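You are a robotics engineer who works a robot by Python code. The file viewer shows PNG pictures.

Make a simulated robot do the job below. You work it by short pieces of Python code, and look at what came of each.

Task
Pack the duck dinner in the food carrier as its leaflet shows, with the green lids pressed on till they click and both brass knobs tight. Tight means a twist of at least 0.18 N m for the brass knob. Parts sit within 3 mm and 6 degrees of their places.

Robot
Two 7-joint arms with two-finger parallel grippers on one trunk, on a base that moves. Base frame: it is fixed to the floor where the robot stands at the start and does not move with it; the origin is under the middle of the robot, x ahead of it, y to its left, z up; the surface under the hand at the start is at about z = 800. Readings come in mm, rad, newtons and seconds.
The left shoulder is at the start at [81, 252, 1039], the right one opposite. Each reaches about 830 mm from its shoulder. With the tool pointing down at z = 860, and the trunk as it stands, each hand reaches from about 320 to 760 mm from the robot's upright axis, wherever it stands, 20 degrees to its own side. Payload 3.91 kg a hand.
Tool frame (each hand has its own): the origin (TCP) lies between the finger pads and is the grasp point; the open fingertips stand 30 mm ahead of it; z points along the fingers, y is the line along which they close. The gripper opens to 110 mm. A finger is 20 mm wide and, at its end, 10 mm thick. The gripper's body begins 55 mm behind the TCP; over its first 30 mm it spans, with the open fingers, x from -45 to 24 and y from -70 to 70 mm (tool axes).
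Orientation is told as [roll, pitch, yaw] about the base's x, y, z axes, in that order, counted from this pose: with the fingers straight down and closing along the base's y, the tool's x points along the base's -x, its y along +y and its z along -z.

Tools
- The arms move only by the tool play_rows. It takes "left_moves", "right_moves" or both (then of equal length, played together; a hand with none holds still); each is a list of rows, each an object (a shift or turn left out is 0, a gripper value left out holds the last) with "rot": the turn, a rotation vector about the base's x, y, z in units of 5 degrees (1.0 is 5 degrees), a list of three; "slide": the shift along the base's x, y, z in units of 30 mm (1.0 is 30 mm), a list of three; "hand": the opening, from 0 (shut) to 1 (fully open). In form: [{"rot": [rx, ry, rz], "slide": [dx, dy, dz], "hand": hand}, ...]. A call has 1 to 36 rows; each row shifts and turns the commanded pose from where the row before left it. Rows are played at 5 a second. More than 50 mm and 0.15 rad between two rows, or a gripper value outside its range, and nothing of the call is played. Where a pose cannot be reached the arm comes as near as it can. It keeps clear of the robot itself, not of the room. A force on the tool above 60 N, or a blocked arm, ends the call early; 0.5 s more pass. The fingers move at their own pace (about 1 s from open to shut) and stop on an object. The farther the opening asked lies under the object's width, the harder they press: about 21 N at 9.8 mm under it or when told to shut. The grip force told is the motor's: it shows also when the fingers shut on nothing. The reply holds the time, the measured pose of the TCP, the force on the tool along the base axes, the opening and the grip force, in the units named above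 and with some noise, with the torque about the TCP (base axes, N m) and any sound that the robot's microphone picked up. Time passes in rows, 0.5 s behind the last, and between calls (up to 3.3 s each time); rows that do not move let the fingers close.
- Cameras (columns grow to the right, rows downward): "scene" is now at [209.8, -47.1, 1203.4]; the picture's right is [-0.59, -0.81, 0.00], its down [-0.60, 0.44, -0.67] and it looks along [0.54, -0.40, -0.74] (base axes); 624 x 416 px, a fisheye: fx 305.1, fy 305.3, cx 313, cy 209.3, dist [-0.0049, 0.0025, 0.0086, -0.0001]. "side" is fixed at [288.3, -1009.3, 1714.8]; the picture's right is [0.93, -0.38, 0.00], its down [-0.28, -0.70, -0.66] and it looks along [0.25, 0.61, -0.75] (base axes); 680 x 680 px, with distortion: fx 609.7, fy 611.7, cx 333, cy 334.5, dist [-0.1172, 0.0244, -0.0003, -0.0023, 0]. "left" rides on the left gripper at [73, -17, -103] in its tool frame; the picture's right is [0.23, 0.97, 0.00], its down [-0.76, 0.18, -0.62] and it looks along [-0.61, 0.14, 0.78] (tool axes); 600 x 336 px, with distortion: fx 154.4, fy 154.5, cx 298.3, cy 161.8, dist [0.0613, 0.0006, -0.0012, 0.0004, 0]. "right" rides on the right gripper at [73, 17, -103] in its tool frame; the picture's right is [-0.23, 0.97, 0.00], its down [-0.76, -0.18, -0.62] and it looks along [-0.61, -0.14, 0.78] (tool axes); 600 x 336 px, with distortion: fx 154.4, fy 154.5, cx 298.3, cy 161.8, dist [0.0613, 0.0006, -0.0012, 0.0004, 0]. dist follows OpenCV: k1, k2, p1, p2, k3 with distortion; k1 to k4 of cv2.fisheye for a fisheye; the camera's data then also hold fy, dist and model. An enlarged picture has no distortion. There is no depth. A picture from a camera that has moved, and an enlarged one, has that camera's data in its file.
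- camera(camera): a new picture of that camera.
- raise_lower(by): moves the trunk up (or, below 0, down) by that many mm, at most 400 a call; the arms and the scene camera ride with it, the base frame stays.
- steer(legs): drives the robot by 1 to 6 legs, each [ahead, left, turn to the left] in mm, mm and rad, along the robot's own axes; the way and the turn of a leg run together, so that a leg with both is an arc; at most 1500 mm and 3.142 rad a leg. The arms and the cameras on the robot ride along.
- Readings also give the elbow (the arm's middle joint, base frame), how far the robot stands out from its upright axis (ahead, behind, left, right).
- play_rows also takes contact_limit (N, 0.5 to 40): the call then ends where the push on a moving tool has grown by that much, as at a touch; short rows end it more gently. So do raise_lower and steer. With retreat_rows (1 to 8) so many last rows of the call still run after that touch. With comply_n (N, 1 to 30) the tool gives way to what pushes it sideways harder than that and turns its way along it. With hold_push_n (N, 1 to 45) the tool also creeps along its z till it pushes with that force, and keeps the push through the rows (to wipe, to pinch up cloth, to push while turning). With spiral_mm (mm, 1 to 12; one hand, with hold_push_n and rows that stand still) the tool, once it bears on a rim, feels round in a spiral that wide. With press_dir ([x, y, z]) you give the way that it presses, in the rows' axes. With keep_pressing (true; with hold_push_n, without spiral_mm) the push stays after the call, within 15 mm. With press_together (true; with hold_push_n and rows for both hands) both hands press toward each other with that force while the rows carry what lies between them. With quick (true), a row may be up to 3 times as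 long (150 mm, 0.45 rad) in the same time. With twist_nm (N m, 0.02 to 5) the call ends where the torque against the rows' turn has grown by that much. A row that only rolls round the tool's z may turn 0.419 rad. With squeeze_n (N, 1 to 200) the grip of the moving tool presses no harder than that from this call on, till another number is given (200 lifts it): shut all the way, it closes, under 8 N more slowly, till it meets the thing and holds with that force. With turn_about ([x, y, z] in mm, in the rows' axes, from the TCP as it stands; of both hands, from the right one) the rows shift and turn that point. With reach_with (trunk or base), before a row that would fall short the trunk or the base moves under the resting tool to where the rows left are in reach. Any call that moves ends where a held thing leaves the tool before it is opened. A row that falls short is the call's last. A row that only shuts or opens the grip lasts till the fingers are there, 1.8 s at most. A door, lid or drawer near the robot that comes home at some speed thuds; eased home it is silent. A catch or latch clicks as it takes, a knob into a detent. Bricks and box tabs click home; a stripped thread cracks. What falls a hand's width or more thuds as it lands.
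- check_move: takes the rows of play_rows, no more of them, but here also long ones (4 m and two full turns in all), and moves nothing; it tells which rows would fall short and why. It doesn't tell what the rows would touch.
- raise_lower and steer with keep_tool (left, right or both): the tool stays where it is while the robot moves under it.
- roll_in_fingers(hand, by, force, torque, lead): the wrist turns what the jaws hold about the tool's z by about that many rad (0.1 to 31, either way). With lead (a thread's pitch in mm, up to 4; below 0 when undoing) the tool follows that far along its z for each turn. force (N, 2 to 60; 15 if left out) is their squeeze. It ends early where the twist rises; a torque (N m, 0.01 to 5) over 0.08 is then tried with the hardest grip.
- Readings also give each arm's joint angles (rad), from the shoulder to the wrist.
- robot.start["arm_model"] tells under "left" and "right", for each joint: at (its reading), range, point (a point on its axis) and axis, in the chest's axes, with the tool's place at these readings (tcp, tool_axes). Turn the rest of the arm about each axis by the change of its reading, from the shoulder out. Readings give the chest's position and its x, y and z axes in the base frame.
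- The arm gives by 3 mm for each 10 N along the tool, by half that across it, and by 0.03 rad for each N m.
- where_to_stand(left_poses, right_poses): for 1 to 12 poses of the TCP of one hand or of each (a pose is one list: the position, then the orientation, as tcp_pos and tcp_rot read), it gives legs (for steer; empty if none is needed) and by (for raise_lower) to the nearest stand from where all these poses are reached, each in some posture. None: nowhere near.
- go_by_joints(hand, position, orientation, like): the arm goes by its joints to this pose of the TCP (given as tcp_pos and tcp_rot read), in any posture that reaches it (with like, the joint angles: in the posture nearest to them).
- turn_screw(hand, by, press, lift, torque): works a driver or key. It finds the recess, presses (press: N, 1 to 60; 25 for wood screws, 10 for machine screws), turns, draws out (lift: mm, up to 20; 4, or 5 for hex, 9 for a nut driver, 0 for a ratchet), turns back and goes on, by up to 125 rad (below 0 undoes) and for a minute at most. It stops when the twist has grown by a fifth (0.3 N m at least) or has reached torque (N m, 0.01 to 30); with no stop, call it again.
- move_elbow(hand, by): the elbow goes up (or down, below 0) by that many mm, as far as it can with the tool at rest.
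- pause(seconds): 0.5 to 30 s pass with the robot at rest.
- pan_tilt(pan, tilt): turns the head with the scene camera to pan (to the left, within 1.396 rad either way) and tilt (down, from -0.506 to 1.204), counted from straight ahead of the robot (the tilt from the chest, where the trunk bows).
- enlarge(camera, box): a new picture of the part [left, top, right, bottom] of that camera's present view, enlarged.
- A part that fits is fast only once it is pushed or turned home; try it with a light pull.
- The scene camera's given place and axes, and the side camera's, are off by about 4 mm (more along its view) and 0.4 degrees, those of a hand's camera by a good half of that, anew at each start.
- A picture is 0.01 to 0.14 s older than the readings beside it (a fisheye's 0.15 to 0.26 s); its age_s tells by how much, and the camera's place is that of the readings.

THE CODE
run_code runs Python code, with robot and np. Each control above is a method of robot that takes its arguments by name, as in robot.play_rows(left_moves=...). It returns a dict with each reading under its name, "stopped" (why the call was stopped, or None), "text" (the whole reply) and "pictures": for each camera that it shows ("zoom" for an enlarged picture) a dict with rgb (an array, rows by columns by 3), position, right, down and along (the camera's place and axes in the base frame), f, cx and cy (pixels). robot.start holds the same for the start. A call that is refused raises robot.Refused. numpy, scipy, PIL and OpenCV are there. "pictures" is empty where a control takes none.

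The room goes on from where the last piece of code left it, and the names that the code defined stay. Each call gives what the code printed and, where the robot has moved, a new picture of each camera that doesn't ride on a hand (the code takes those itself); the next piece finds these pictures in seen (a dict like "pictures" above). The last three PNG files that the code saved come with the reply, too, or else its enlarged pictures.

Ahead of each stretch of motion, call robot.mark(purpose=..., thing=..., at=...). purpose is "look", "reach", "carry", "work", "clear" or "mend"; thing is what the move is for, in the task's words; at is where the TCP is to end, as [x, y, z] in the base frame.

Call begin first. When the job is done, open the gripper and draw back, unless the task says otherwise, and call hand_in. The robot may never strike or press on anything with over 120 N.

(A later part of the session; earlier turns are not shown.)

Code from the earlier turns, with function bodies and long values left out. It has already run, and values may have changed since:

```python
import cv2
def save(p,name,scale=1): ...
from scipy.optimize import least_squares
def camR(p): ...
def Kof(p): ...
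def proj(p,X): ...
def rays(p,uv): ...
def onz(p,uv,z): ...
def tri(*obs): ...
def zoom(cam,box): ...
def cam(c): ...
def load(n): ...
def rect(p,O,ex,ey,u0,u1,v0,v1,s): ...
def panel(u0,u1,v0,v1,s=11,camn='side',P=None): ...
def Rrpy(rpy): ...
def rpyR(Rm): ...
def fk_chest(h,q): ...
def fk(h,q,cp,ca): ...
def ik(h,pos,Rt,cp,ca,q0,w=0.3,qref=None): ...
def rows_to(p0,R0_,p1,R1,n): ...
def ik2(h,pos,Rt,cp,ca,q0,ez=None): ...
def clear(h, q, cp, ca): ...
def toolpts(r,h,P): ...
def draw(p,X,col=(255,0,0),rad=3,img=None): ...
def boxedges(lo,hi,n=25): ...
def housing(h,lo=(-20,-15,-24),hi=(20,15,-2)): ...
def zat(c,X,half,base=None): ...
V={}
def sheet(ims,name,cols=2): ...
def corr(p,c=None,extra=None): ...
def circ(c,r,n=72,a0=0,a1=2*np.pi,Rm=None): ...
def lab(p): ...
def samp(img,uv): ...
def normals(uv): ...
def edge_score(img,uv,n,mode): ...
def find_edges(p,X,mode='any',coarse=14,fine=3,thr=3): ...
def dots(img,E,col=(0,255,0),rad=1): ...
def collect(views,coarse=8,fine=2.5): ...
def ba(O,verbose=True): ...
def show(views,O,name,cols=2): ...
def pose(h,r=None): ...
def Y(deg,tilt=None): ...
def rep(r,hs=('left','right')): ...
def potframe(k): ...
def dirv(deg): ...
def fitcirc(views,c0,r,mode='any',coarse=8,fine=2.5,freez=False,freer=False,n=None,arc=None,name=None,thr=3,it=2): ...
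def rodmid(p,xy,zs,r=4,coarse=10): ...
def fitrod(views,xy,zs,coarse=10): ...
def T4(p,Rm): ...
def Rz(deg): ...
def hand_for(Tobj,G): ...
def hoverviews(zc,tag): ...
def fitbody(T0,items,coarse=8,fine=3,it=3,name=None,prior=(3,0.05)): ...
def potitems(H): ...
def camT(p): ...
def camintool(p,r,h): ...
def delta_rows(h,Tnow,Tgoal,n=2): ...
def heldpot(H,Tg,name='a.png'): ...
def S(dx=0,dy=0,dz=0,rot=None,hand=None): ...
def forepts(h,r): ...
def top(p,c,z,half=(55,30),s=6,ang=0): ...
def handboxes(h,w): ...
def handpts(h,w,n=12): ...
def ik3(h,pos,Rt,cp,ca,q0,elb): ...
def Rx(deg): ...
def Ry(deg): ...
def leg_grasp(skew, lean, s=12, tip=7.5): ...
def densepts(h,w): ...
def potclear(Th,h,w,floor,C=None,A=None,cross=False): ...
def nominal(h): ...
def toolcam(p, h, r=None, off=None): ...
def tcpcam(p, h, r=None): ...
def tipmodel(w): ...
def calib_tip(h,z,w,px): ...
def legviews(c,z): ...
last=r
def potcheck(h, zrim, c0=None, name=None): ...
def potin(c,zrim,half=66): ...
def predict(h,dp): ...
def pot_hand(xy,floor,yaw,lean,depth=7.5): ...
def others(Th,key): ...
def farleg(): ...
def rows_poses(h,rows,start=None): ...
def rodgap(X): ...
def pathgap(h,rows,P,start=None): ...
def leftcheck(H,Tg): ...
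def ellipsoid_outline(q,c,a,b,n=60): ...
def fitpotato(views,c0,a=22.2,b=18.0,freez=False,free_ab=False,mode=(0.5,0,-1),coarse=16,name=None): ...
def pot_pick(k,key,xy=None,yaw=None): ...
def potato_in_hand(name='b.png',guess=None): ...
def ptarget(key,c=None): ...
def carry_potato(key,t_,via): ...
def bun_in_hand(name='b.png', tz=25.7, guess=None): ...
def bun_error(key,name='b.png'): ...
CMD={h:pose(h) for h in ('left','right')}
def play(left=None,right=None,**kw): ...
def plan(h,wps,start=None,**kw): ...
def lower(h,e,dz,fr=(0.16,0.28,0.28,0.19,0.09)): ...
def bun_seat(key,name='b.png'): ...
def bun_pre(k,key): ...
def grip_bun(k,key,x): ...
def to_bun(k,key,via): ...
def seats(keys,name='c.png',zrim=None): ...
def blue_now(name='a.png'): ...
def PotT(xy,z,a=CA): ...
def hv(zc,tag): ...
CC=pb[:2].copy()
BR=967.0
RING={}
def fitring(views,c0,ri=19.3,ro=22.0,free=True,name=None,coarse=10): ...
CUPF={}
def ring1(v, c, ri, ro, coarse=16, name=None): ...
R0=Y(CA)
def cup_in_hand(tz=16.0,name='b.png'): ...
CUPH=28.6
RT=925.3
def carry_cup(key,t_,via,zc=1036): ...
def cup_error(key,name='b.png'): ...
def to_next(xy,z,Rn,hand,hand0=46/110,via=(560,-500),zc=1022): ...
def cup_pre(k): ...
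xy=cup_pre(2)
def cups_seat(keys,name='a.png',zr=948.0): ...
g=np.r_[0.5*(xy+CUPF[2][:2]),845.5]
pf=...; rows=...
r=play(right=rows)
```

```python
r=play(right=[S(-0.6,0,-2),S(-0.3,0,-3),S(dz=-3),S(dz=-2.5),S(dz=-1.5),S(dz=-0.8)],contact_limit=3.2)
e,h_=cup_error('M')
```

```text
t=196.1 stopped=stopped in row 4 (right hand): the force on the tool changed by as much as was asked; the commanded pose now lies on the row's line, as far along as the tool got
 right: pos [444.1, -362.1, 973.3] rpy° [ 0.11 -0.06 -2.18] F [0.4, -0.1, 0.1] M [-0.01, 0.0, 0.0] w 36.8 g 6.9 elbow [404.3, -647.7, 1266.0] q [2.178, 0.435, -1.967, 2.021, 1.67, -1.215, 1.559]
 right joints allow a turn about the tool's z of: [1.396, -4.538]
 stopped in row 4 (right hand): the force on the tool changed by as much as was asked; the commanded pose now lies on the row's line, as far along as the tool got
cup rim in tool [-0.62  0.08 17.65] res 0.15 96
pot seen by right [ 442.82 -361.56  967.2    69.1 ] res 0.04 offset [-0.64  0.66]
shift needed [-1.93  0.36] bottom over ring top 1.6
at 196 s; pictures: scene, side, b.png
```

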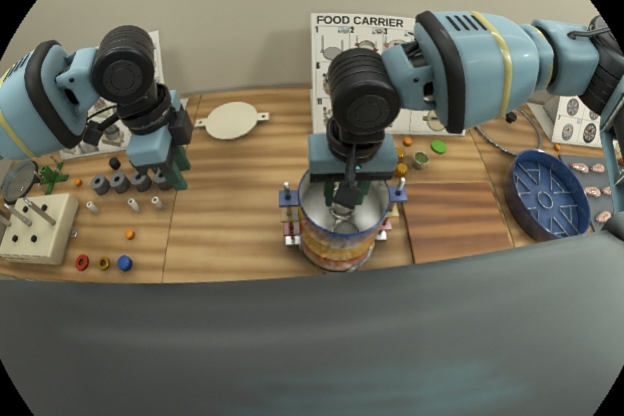

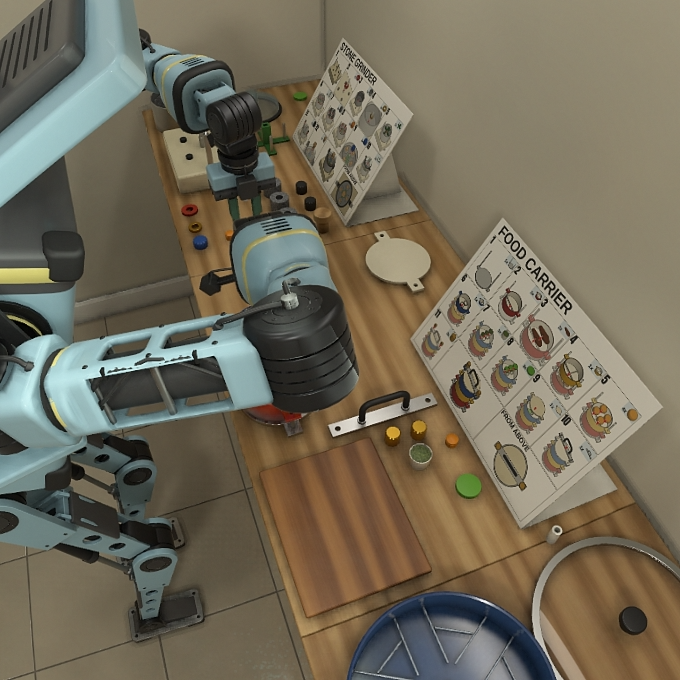

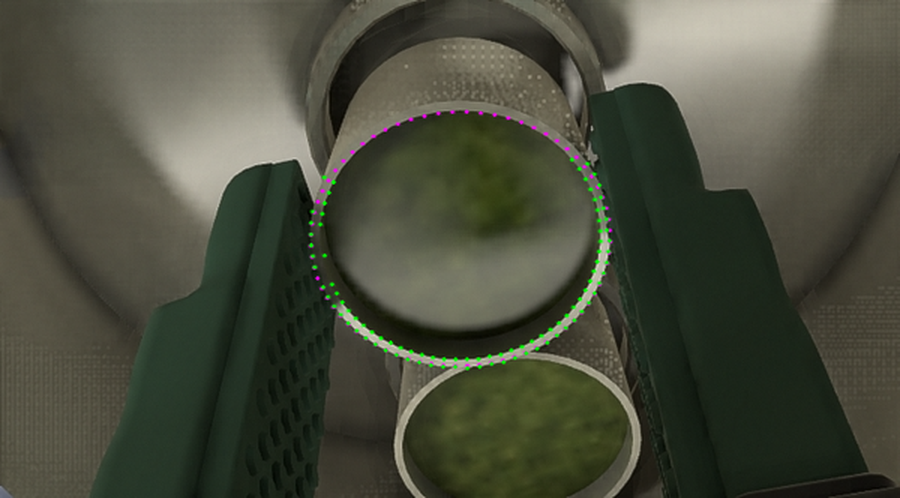

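```python
def cup_pose(name='b.png',x0=(0,0,18,0)):
    # rim centre and tilt about the closing axis, tool frame
    Rg=cam('right'); p,Rm=pose('right'); z=zat('right',p+Rm[:,2]*24,55,Rg); q=toolcam(z,'right'); o=q['position']
    x=np.array(x0,float); items=[(0,17.55,'dark_in'),(0,18.75,'bright_in')]
    def T_(y): return T4(y[:3],Ry(y[3]))
    for it in range(5):
        T=T_(x); E=[find_edges(q,circ([0,0,h],r_,72)@T[:3,:3].T+T[:3,3],m,(14 if it==0 else 0),6 if it<3 else 3,2) for h,r_,m in items]; D=[rays(q,e_) for e_ in E]
        def res(y):
            T=T_(y); ob=(o-T[:3,3])@T[:3,:3]; out=[]
            for d_,(h,r_,m) in zip(D,items):
                db=d_@T[:3,:3]; out.append(np.linalg.norm((ob+db*((h-ob[2])/db[:,2])[:,None])[:,:2],axis=1)-r_)
            return np.concatenate(out)
        s=least_squares(res,x,loss='cauchy',f_scale=0.2); x=s.x
    T=T_(x); im=q['rgb'].copy()
    for h,r_ in ((0,18.75),(CUPH,16.7)): draw(q,circ([0,0,h],r_,72)@T[:3,:3].T+T[:3,3],(255,0,255),0.7,im)
    dots(im,np.vstack(E),(0,255,0),0.8); save(im,name,2)
    print('cup in tool',x,'res',round(float(np.median(np.abs(s.fun))),2),len(s.fun)); return T
Tc=cup_pose(); p,Rm=pose('right'); Tw=T4(p,Rm)@Tc; print('axis',Tw[:3,2],'base',Tw[:3,:3]@[0,0,CUPH]+Tw[:3,3])
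```

```text
cup in tool [-0.1   0.15 18.08 -4.56] res 0.03 134
axis [ 0.08 -0.   -1.  ] base [ 446.53 -361.95  926.72]
at 196 s; pictures: b.png
```

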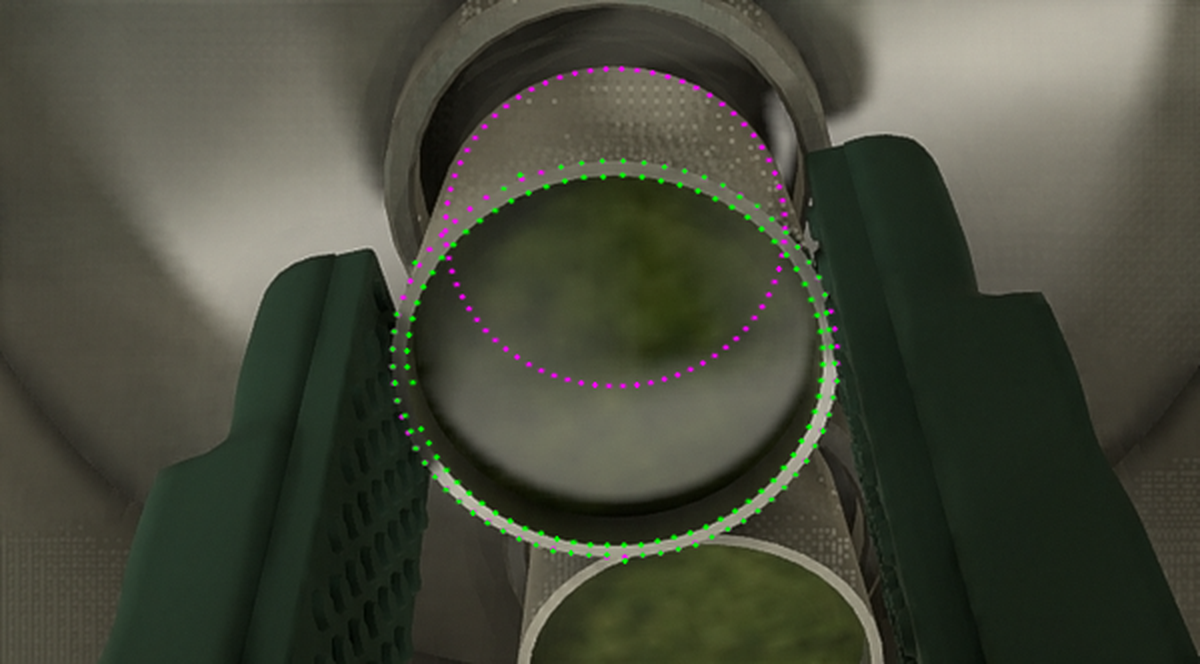

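```python
robot.mark(purpose='mend',thing='sauce cup',at=[444,-362,974])
r=play(right=[S(0,0.1,0.8,rot=[0,2.0,0]),S(0,0.1,0.2,rot=[0,2.5,0])])
def cup_err2(key,x0=(0,0,18,0)):
    Tc=cup_pose(x0=x0); p,Rm=pose('right'); Tw=T4(p,Rm)@Tc; c=Tw[:3,:3]@[0,0,CUPH]+Tw[:3,3]
    pc=potcheck('right',BR); tgt=RING[key][:2]-CC+pc[:2]; e=tgt-c[:2]; h_=c[2]-(pc[2]-(BR-RT))
    print('axis',Tw[:3,2].round(3),'shift needed',e,'bottom over ring top',round(h_,1),'CMD-meas',CMD['right'][0]-p); return e,h_
e,h_=cup_err2('M',(0,0,18,-4.5))
```

```text
t=196.9 stopped=None
 right: pos [443.5, -361.3, 974.7] rpy° [-0.06  4.41 -2.01] F [0.2, -0.2, -0.5] M [0.03, 0.01, -0.01] w 36.8 g 6.9 elbow [404.4, -651.8, 1262.8] q [2.157, 0.433, -1.948, 1.974, 1.752, -1.243, 1.494]
 right joints allow a turn about the tool's z of: [1.92, -4.363]
cup in tool [-0.01  0.16 17.94 -4.42] res 0.03 123
pot seen by right [ 443.44 -360.79  967.57   69.1 ] res 0.03 offset [-0.02  1.43]
axis [ 0. -0. -1.] shift needed [1.31 0.31] bottom over ring top 2.3 CMD-meas [ 0.6 -0.6 -0.4]
at 197 s; pictures: scene, side, b.png
```

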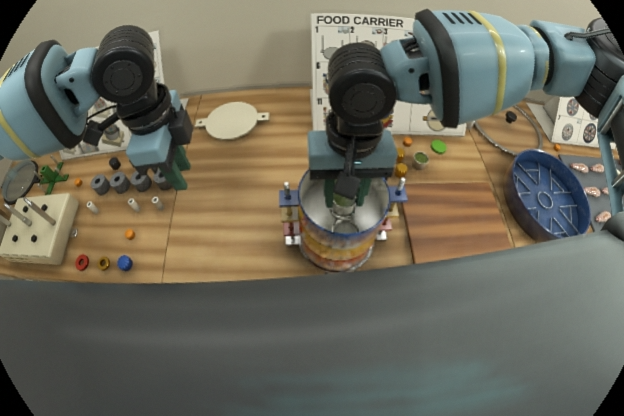

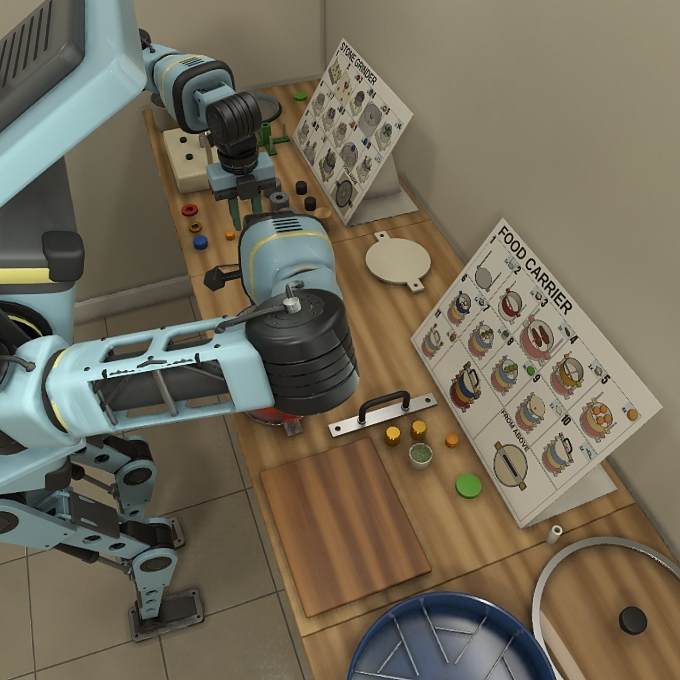

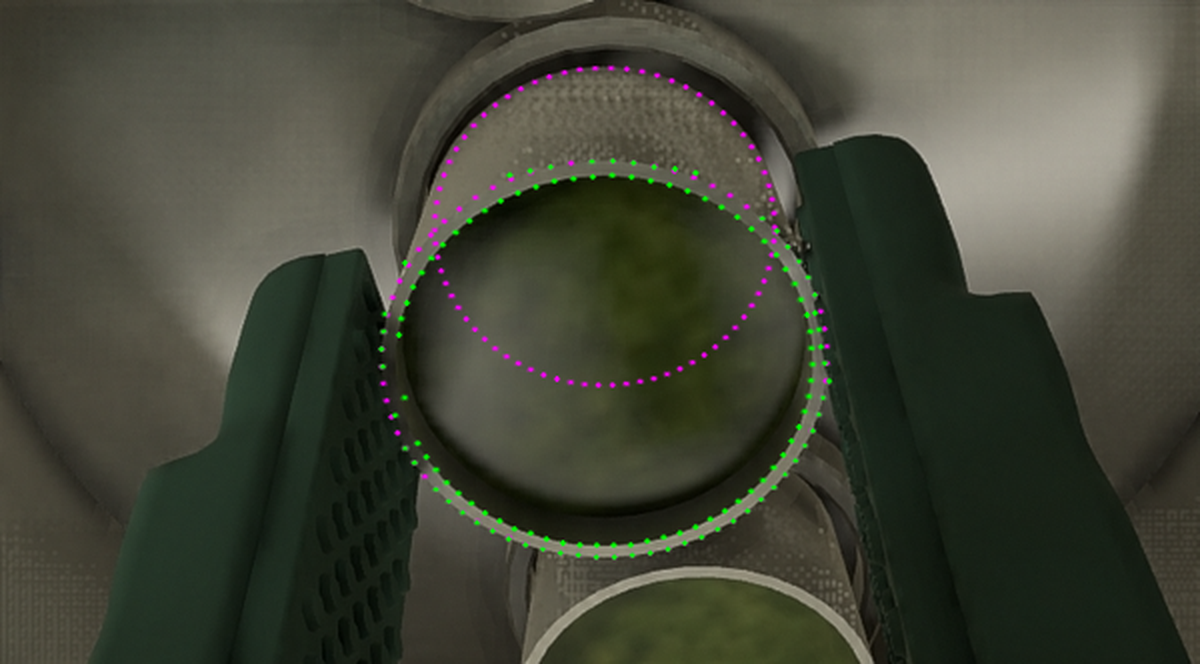

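```python
robot.mark(purpose='carry',thing='sauce cup',at=[444.5,-361.5,966])
r=play(right=[S(0.6,0.3,-0.8),S(0.1,0.1,-2),S(dz=-2.5),S(dz=-2),S(dz=-1.2),S(dz=-0.6)],contact_limit=3.2)
e,h_=cup_err2('M',(0,0,18,-4.5))
```

```text
t=198.6 stopped=stopped in row 6 (right hand): the force on the tool changed by as much as was asked; the commanded pose now lies on the row's line, as far along as the tool got
 right: pos [442.5, -362.6, 967.6] rpy° [-0.11  4.41 -2.12] F [0.5, 0.6, 0.4] M [-0.02, -0.01, -0.01] w 36.8 g 7.3 elbow [406.8, -646.3, 1258.1] q [2.143, 0.428, -1.955, 1.97, 1.735, -1.234, 1.499]
 right joints allow a turn about the tool's z of: [1.92, -4.363]
 stopped in row 6 (right hand): the force on the tool changed by as much as was asked; the commanded pose now lies on the row's line, as far along as the tool got
cup in tool [-0.05  0.15 17.97 -4.51] res 0.03 129
pot seen by right [ 442.43 -363.5   968.12   69.1 ] res 0.04 offset [-1.03 -1.28]
axis [ 0. -0. -1.] shift needed [ 1.22 -1.05] bottom over ring top -5.3 CMD-meas [0. 0. 0.]
at 199 s; pictures: scene, side, b.png
```

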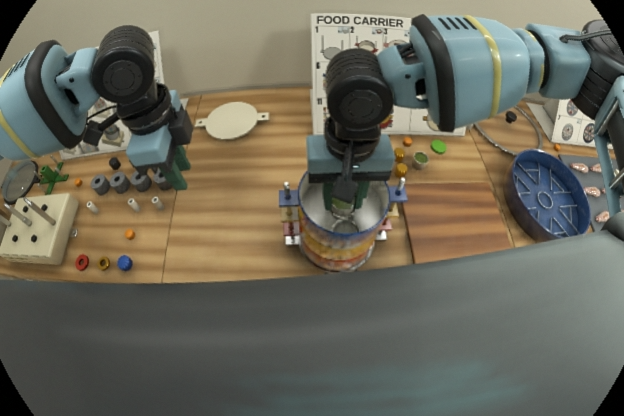

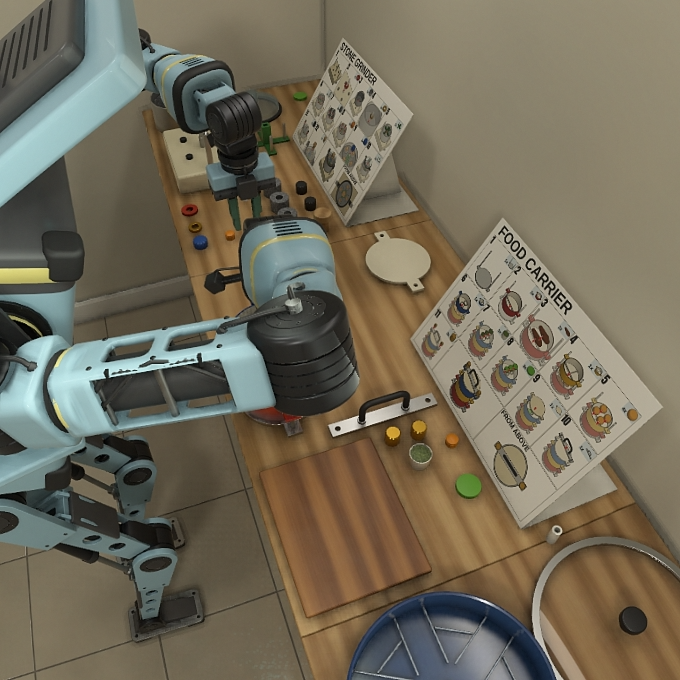

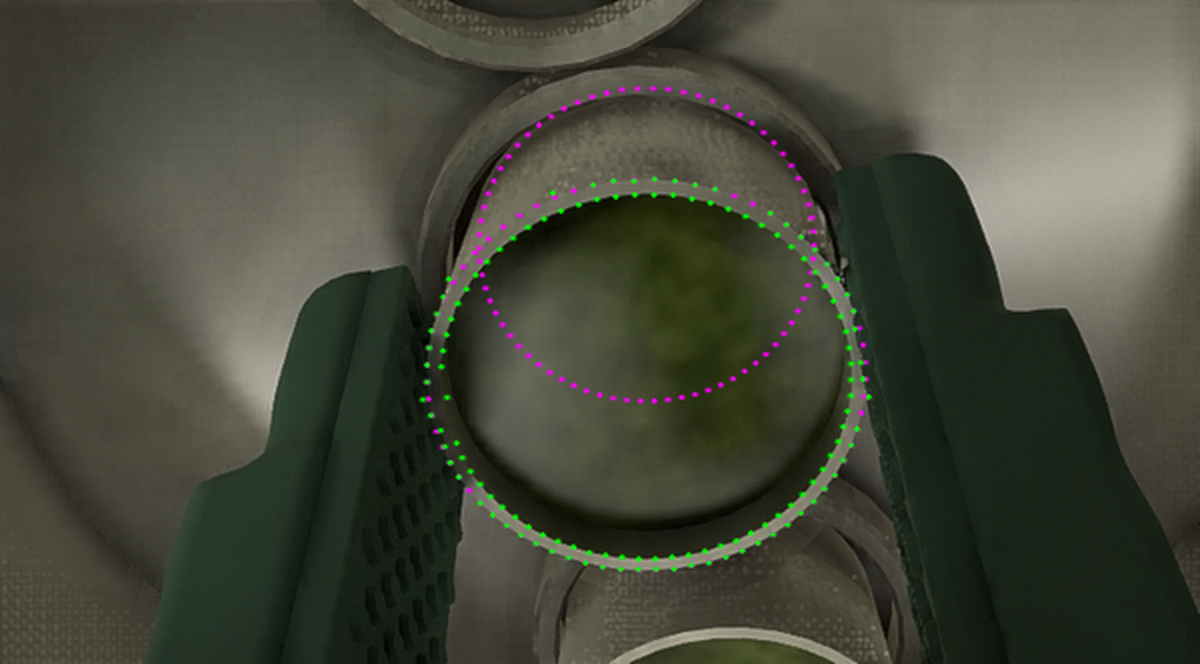

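```python
r=play(right=[S(0.9,-0.7,-0.3),S(hand=46/110),S()])
e,h_=cup_err2('M',(0,0,18,-4.5))
Sx=cam('scene'); Dx=cam('side')
KN={1:np.array([592.,-533]),2:np.array([638.,-540])}
ims=[]
for k in KN:
    c=np.r_[KN[k],826]; vs=[zat('scene',c,30,Sx),zat('side',c,40,Dx)]; V['knob%d'%k]=vs; ims+=[v['rgb'] for v in vs]
sheet(ims,'a.png')
```

```text
t=199.5 stopped=None
 right: pos [444.1, -363.3, 966.9] rpy° [-0.11  4.41 -2.12] F [0.4, -0.1, 0.6] M [0.05, -0.02, -0.01] w 45.9 g 0.1 elbow [402.5, -649.4, 1255.8] q [2.142, 0.431, -1.955, 1.97, 1.735, -1.236, 1.496]
 left_mean force: [0.02, -0.05, 0.1]
 right_mean force: [0.2, -0.32, -0.64]
 right joints allow a turn about the tool's z of: [1.92, -4.363]
cup in tool [ 0.49  1.03 18.03 -4.36] res 0.03 133
pot seen by right [ 443.49 -363.12  967.44   69.1 ] res 0.04 offset [ 0.03 -0.9 ]
axis [-0. -0. -1.] shift needed [ 1.27 -0.87] bottom over ring top -5.4 CMD-meas [-0.7 -0.   0.4]
at 200 s; pictures: scene, side, b.png, a.png
```

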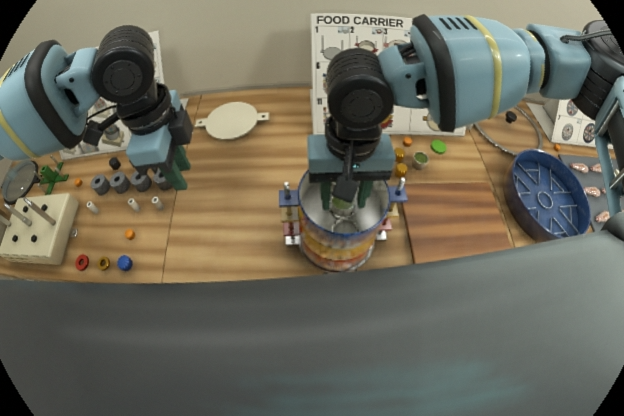

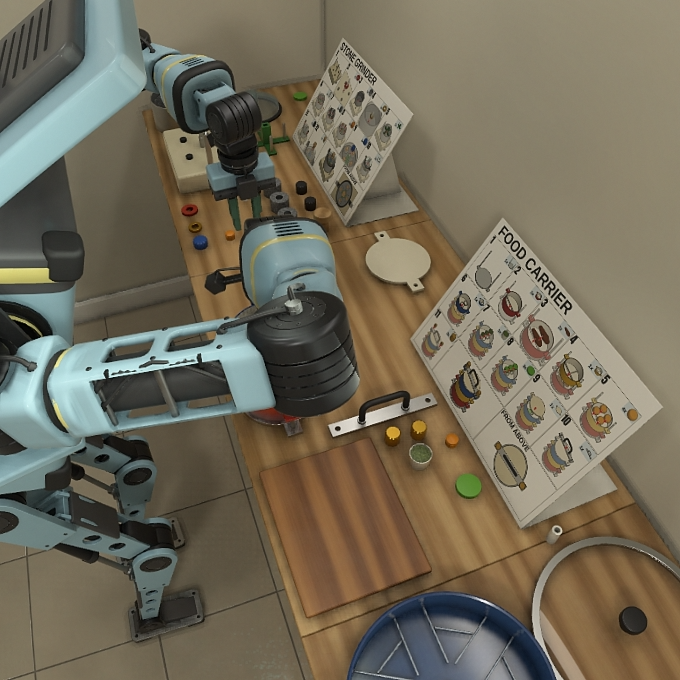

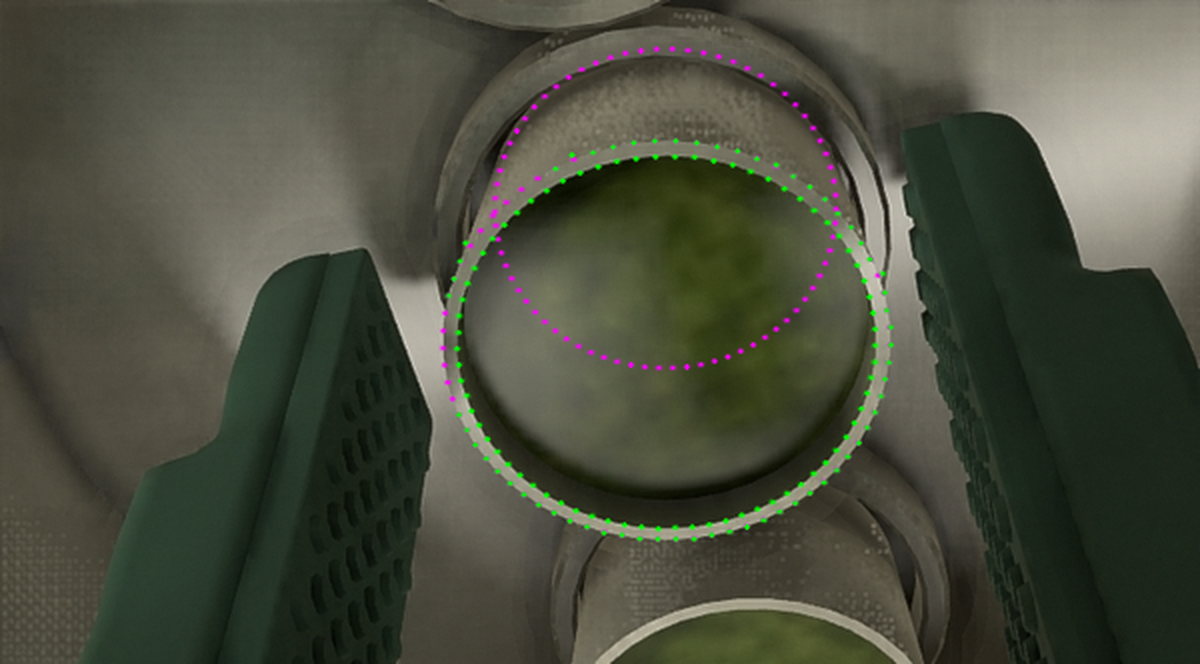

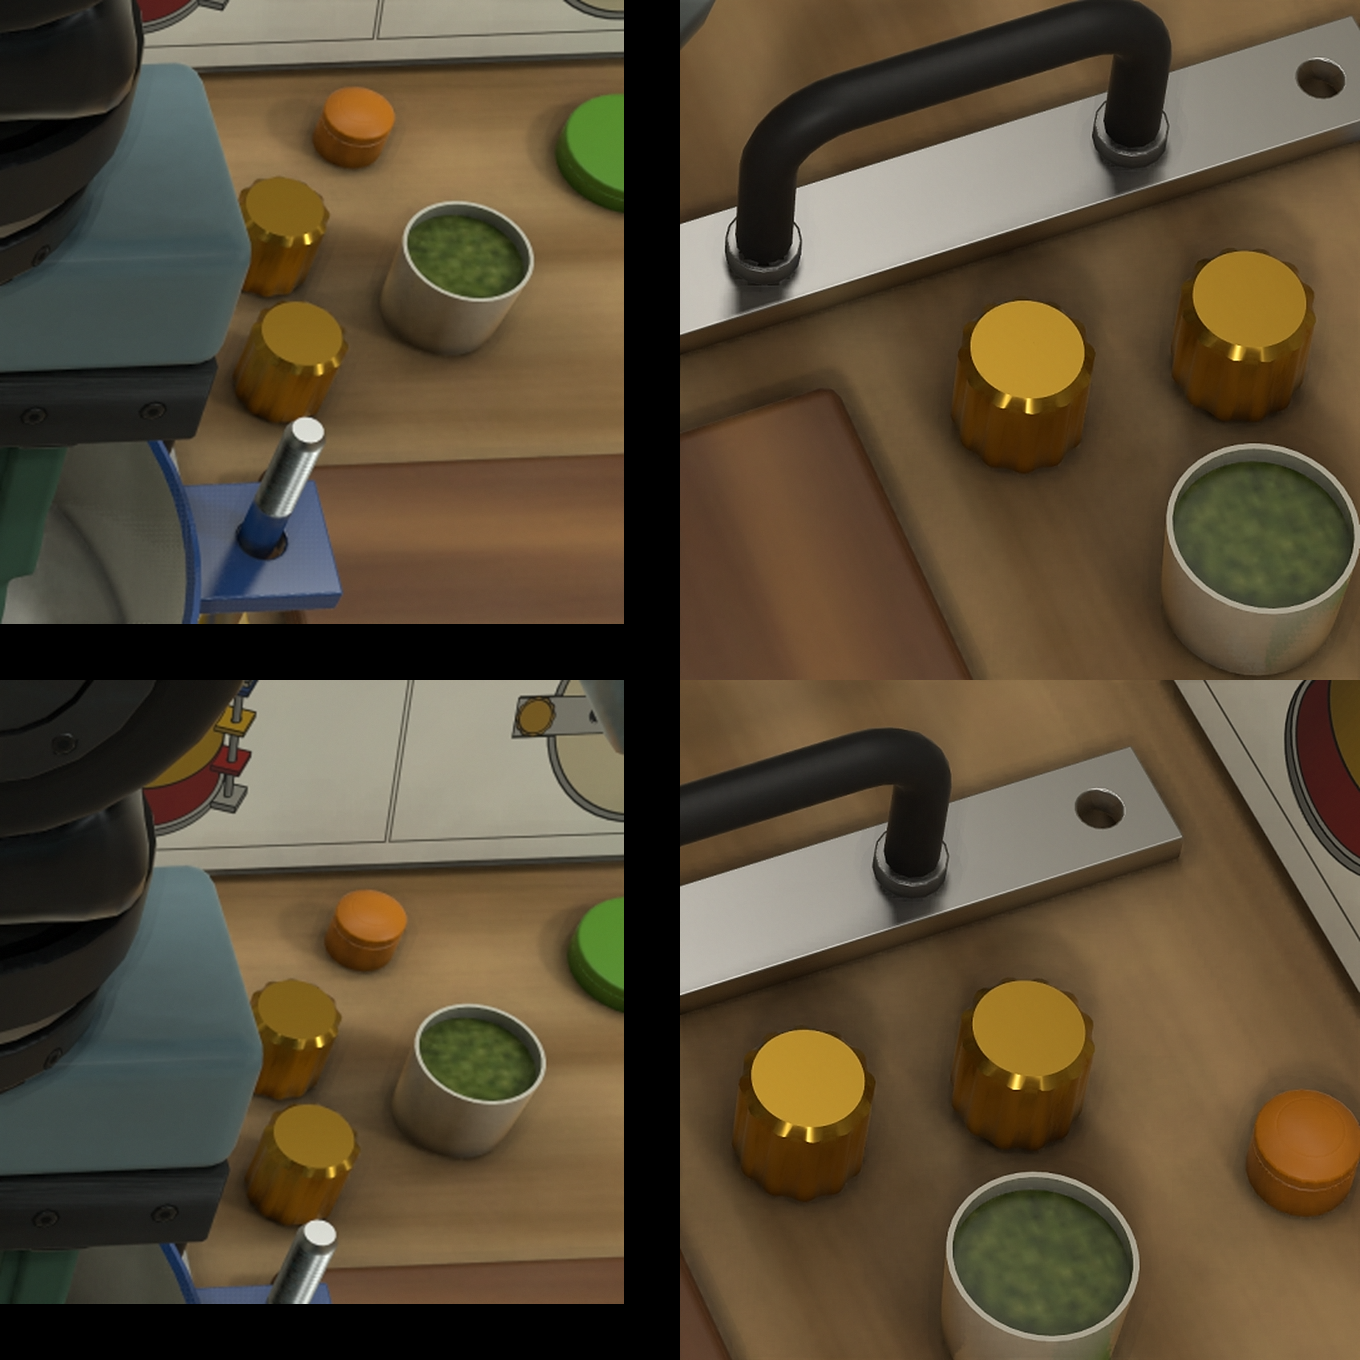

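```python
KNF={}
for k in KN:
    x=fitcirc(V['knob%d'%k],np.r_[KN[k],828],11.5,'bright_in',coarse=22,fine=4,freez=True,freer=True,it=3,name='a.png' if k==1 else None); KNF[k]=x; print(k,x,fitcirc.med)
c=np.r_[670,-662,808]; vs=[zat('scene',c,35,Sx),zat('side',c,40,Dx)]; V['lid1']=vs
sheet([cv2.resize(v['rgb'][150:-150,150:-150],(660,660),interpolation=cv2.INTER_CUBIC) for v in vs],'b.png')
```

```text
1 [ 592.3  -533.2   825.     11.54] 0.13859889112493118
2 [ 639.36 -539.6   824.77   11.5 ] 0.04550066153060062
at 200 s; pictures: a.png, b.png
```

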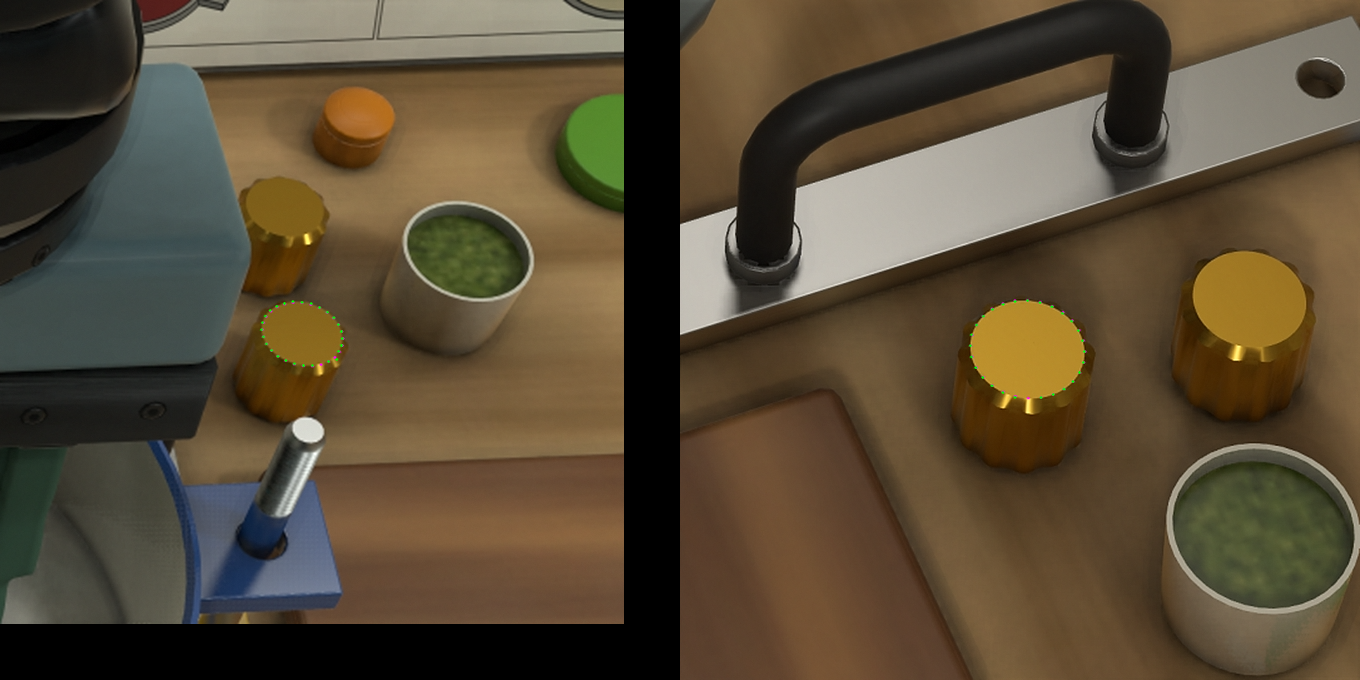

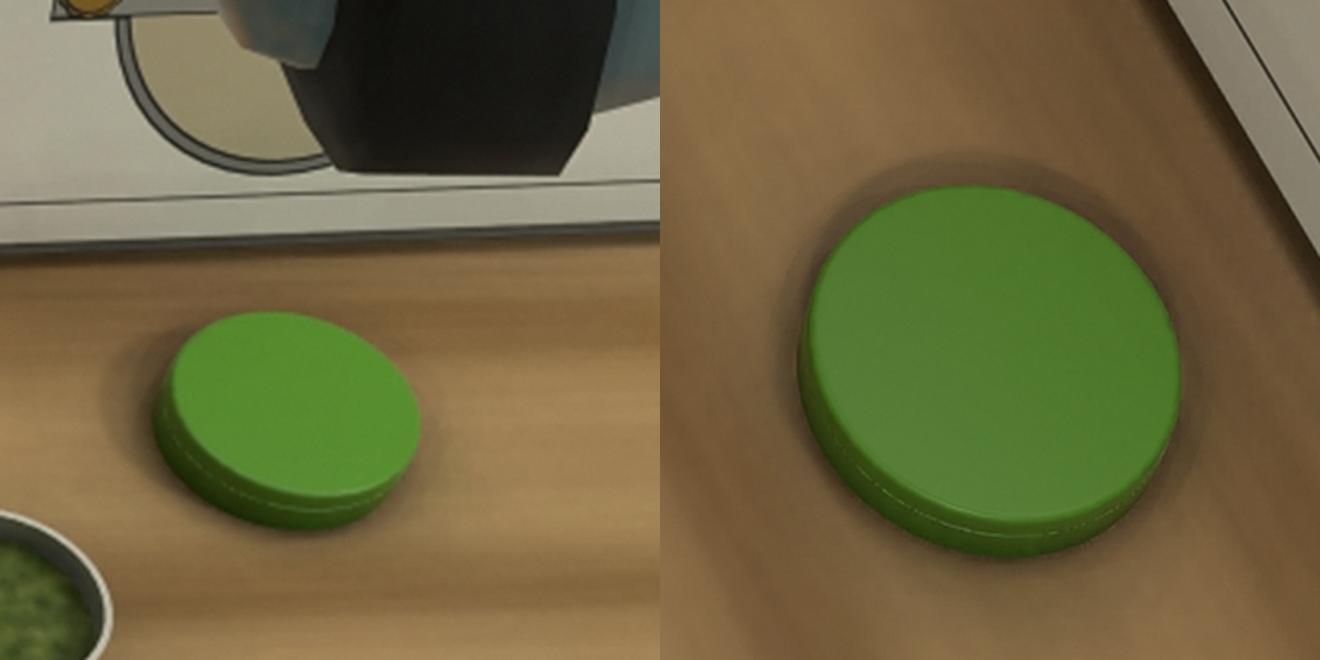

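```python
R8=Y(8)
rows=to_next(CUPF[1][:2],897,R8,49/110,via=(550,-440),zc=1030)
robot.mark(purpose='reach',thing='sauce cup',at=[*CUPF[1][:2].round(1),845.5])
r=play(right=rows)
xy=cup_pre(1)
CS=cups_seat('FM')
print('CMD',CMD['right'][0],'measured',pose('right')[0])
```

```text
13 every row is in reach [ 37.  41.  35.  32.  44.  72.  97. 108. 112. 116. 129. 138. 136.] over rim 34.253081834490786
t=202.5 stopped=None
 right: pos [619.3, -586.4, 896.2] rpy° [0.11 0.29 8.08] F [-0.7, -0.1, 0.4] M [0.03, 0.02, 0.01] w 49.8 g 0.0 elbow [368.6, -727.8, 1192.1] q [1.953, 0.7, -1.983, 1.344, 1.691, -1.201, 0.476]
 right joints allow a turn about the tool's z of: [2.443, -3.491]
hand sees cup [ 615.3  -586.83   17.63   18.85] 0.02 vs [ 616.17 -587.9 ]
pot [ 443.33 -362.43  967.13   69.1 ] 0.07034681001871945
F [ 488.23 -365.1   947.     17.75   19.  ] off ring [ 0.16 -1.11] 0.03
M [ 442.78 -361.82  947.17   17.73   18.96] off ring [-0.69  0.43] 0.03
CMD [ 617.11 -587.45  896.76] measured [ 619.3 -586.4  896.2]
at 203 s; pictures: scene, side, a.png
```

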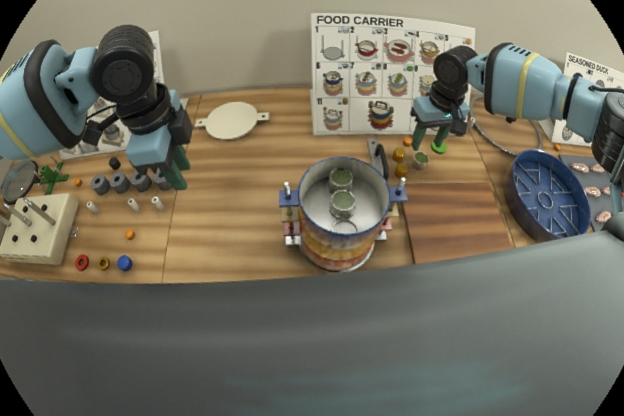

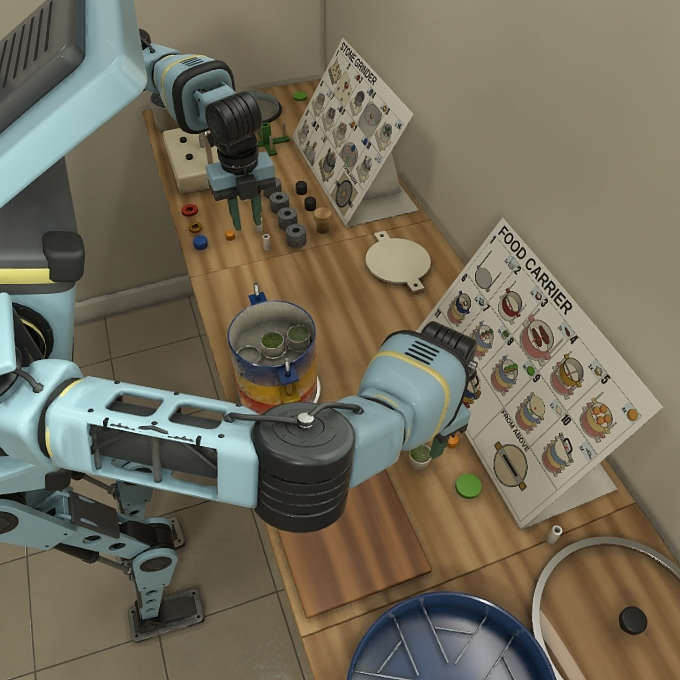

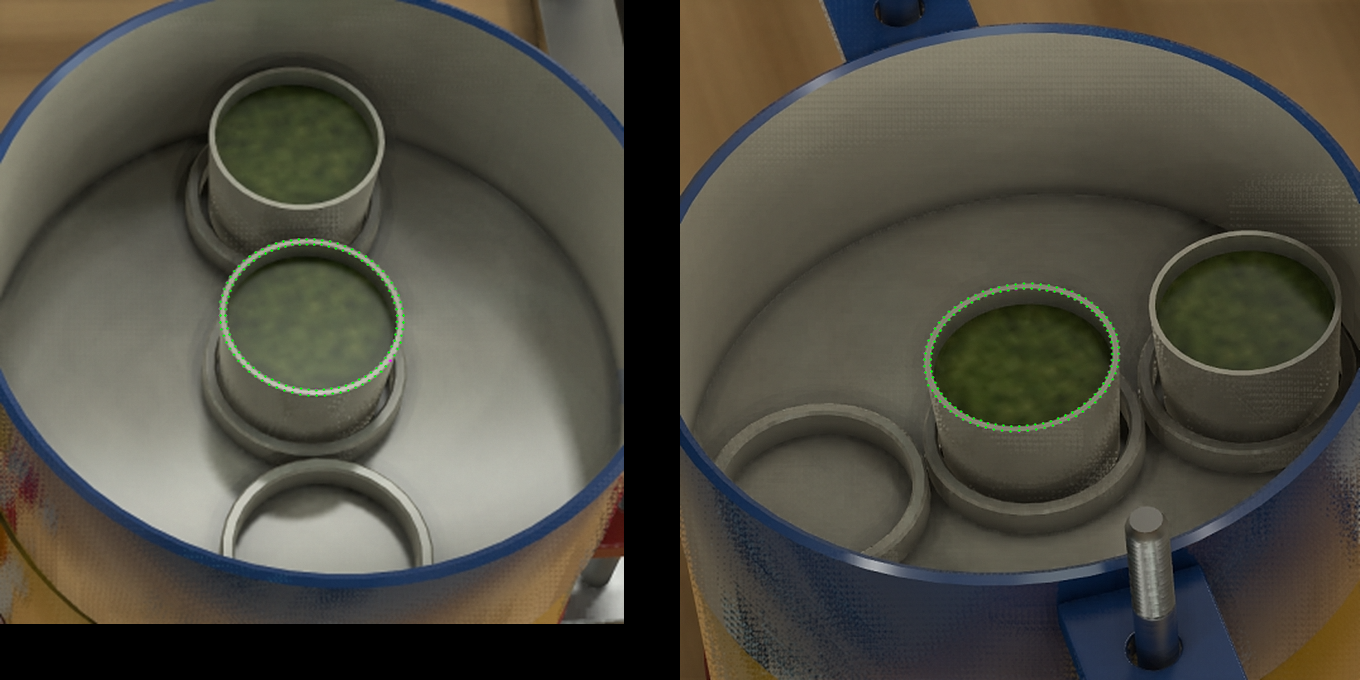

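```python
CMD['right']=(0.6*CMD['right'][0]+0.4*pose('right')[0],CMD['right'][1])
g=np.r_[0.7*xy+0.3*CUPF[1][:2],845.5]
r=play(right=plan('right',[(g+[0,0,22],R8),(g,R8)],v=22,blend=8))
if not r['stopped']:
    r=play(right=[S(hand=0.0),S()],squeeze_n=10)
    Tc=cup_pose(); t_=Tc[:3,3]
    rows,pf=carry_cup('N',t_,[535,-420],zc=1042)
```

```text
t=203.8 stopped=None
 right: pos [615.6, -586.4, 844.2] rpy° [0.11 0.17 8.08] F [-0.2, 0.2, 0.6] M [0.0, 0.0, -0.05] w 49.8 g 0.1 elbow [369.3, -721.7, 1168.3] q [1.848, 0.674, -1.981, 1.29, 1.649, -1.122, 0.469]
 right joints allow a turn about the tool's z of: [2.443, -3.491]
t=204.9 stopped=None
 right: pos [615.5, -586.3, 843.8] rpy° [0.11 0.17 8.08] F [-0.4, 0.4, -1.0] M [-0.02, 0.05, -0.02] w 36.9 g 10.3 elbow [369.3, -721.7, 1168.3] q [1.847, 0.674, -1.979, 1.29, 1.648, -1.122, 0.469]
 left_mean force: [0.12, -0.12, 0.17]
 right_mean force: [0.03, -0.01, -0.07]
 right joints allow a turn about the tool's z of: [2.443, -3.491]
cup in tool [ 0.47  0.16 15.35 -0.2 ] res 0.03 122
[ 399.65 -360.53  975.25] 18 every row is in reach [134. 134. 124. 106.  94.  88.  87.  93.  84.  77.  61.  38.  29.  31.  40.  54.  55.  46.] cup over rim 31.35371094875677
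at 205 s; pictures: scene, side, b.png
```

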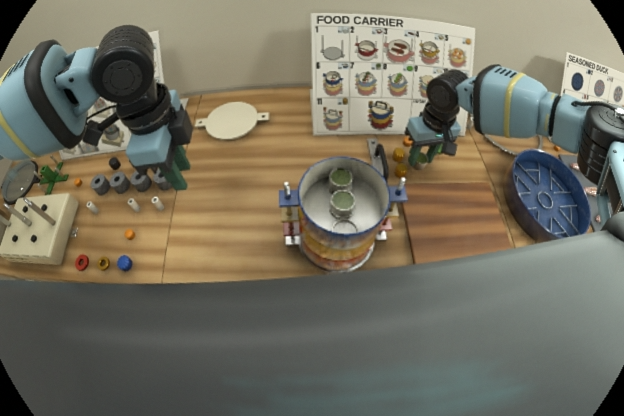

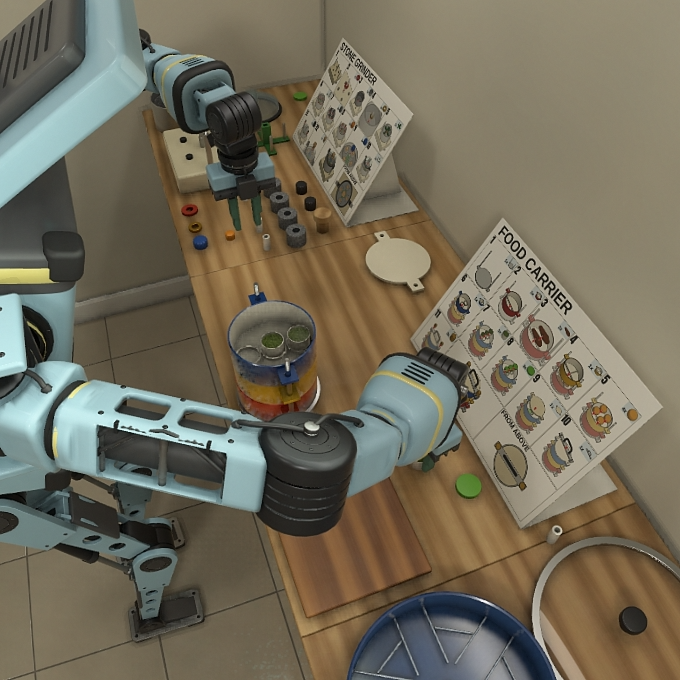

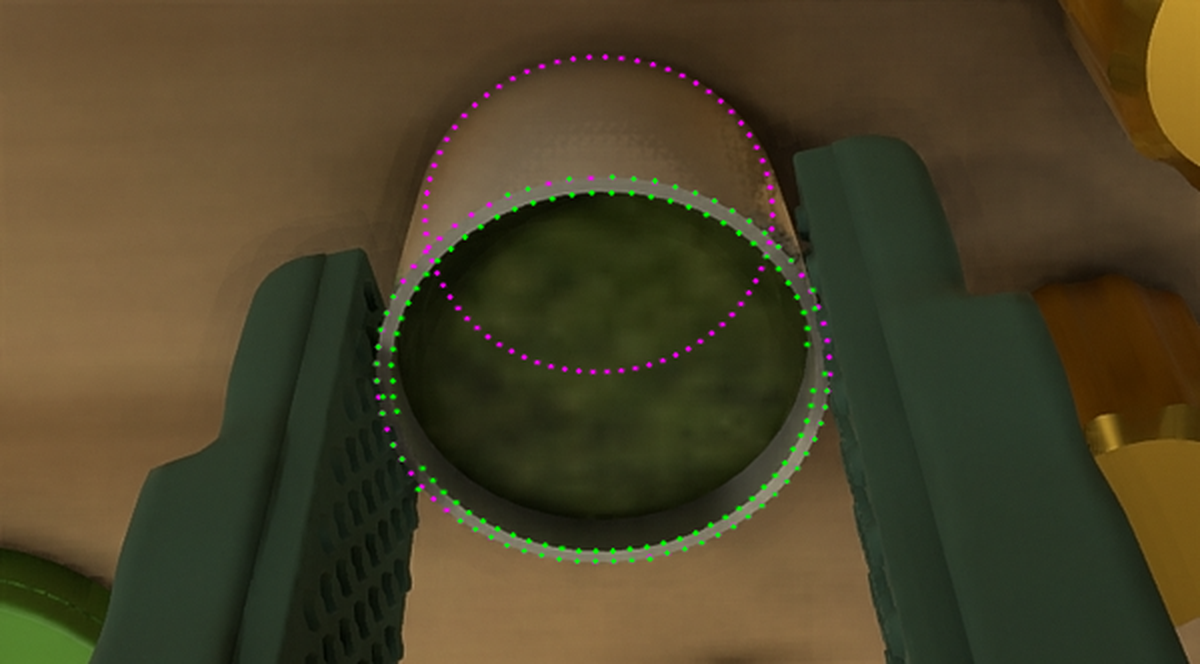

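```python
rows[-1]['slide'][2]-=1.5/30
robot.mark(purpose='carry',thing='sauce cup',at=(pf-[0,0,12]).round(1).tolist())
r=play(right=rows)
e,h_=cup_err2('N',(0.5,0,15.4,0))
```

```text
t=209.0 stopped=None
 right: pos [396.5, -359.5, 971.7] rpy° [-0.06  0.   -1.78] F [-0.1, -1.0, -1.1] M [-0.01, -0.05, -0.01] w 36.9 g 10.5 elbow [401.5, -650.4, 1269.3] q [2.162, 0.429, -1.962, 2.166, 1.609, -1.213, 1.717]
 right joints allow a turn about the tool's z of: [1.222, -4.712]
cup in tool [ 0.47  0.17 15.34 -0.23] res 0.04 124
pot seen by right [ 441.97 -361.56  967.41   69.1 ] res 0.05 offset [-1.5   0.66]
axis [ 0. -0. -1.] shift needed [ 1.54 -0.32] bottom over ring top 2.1 CMD-meas [ 2.2  -0.72  1.43]
at 209 s; pictures: scene, side, b.png
```

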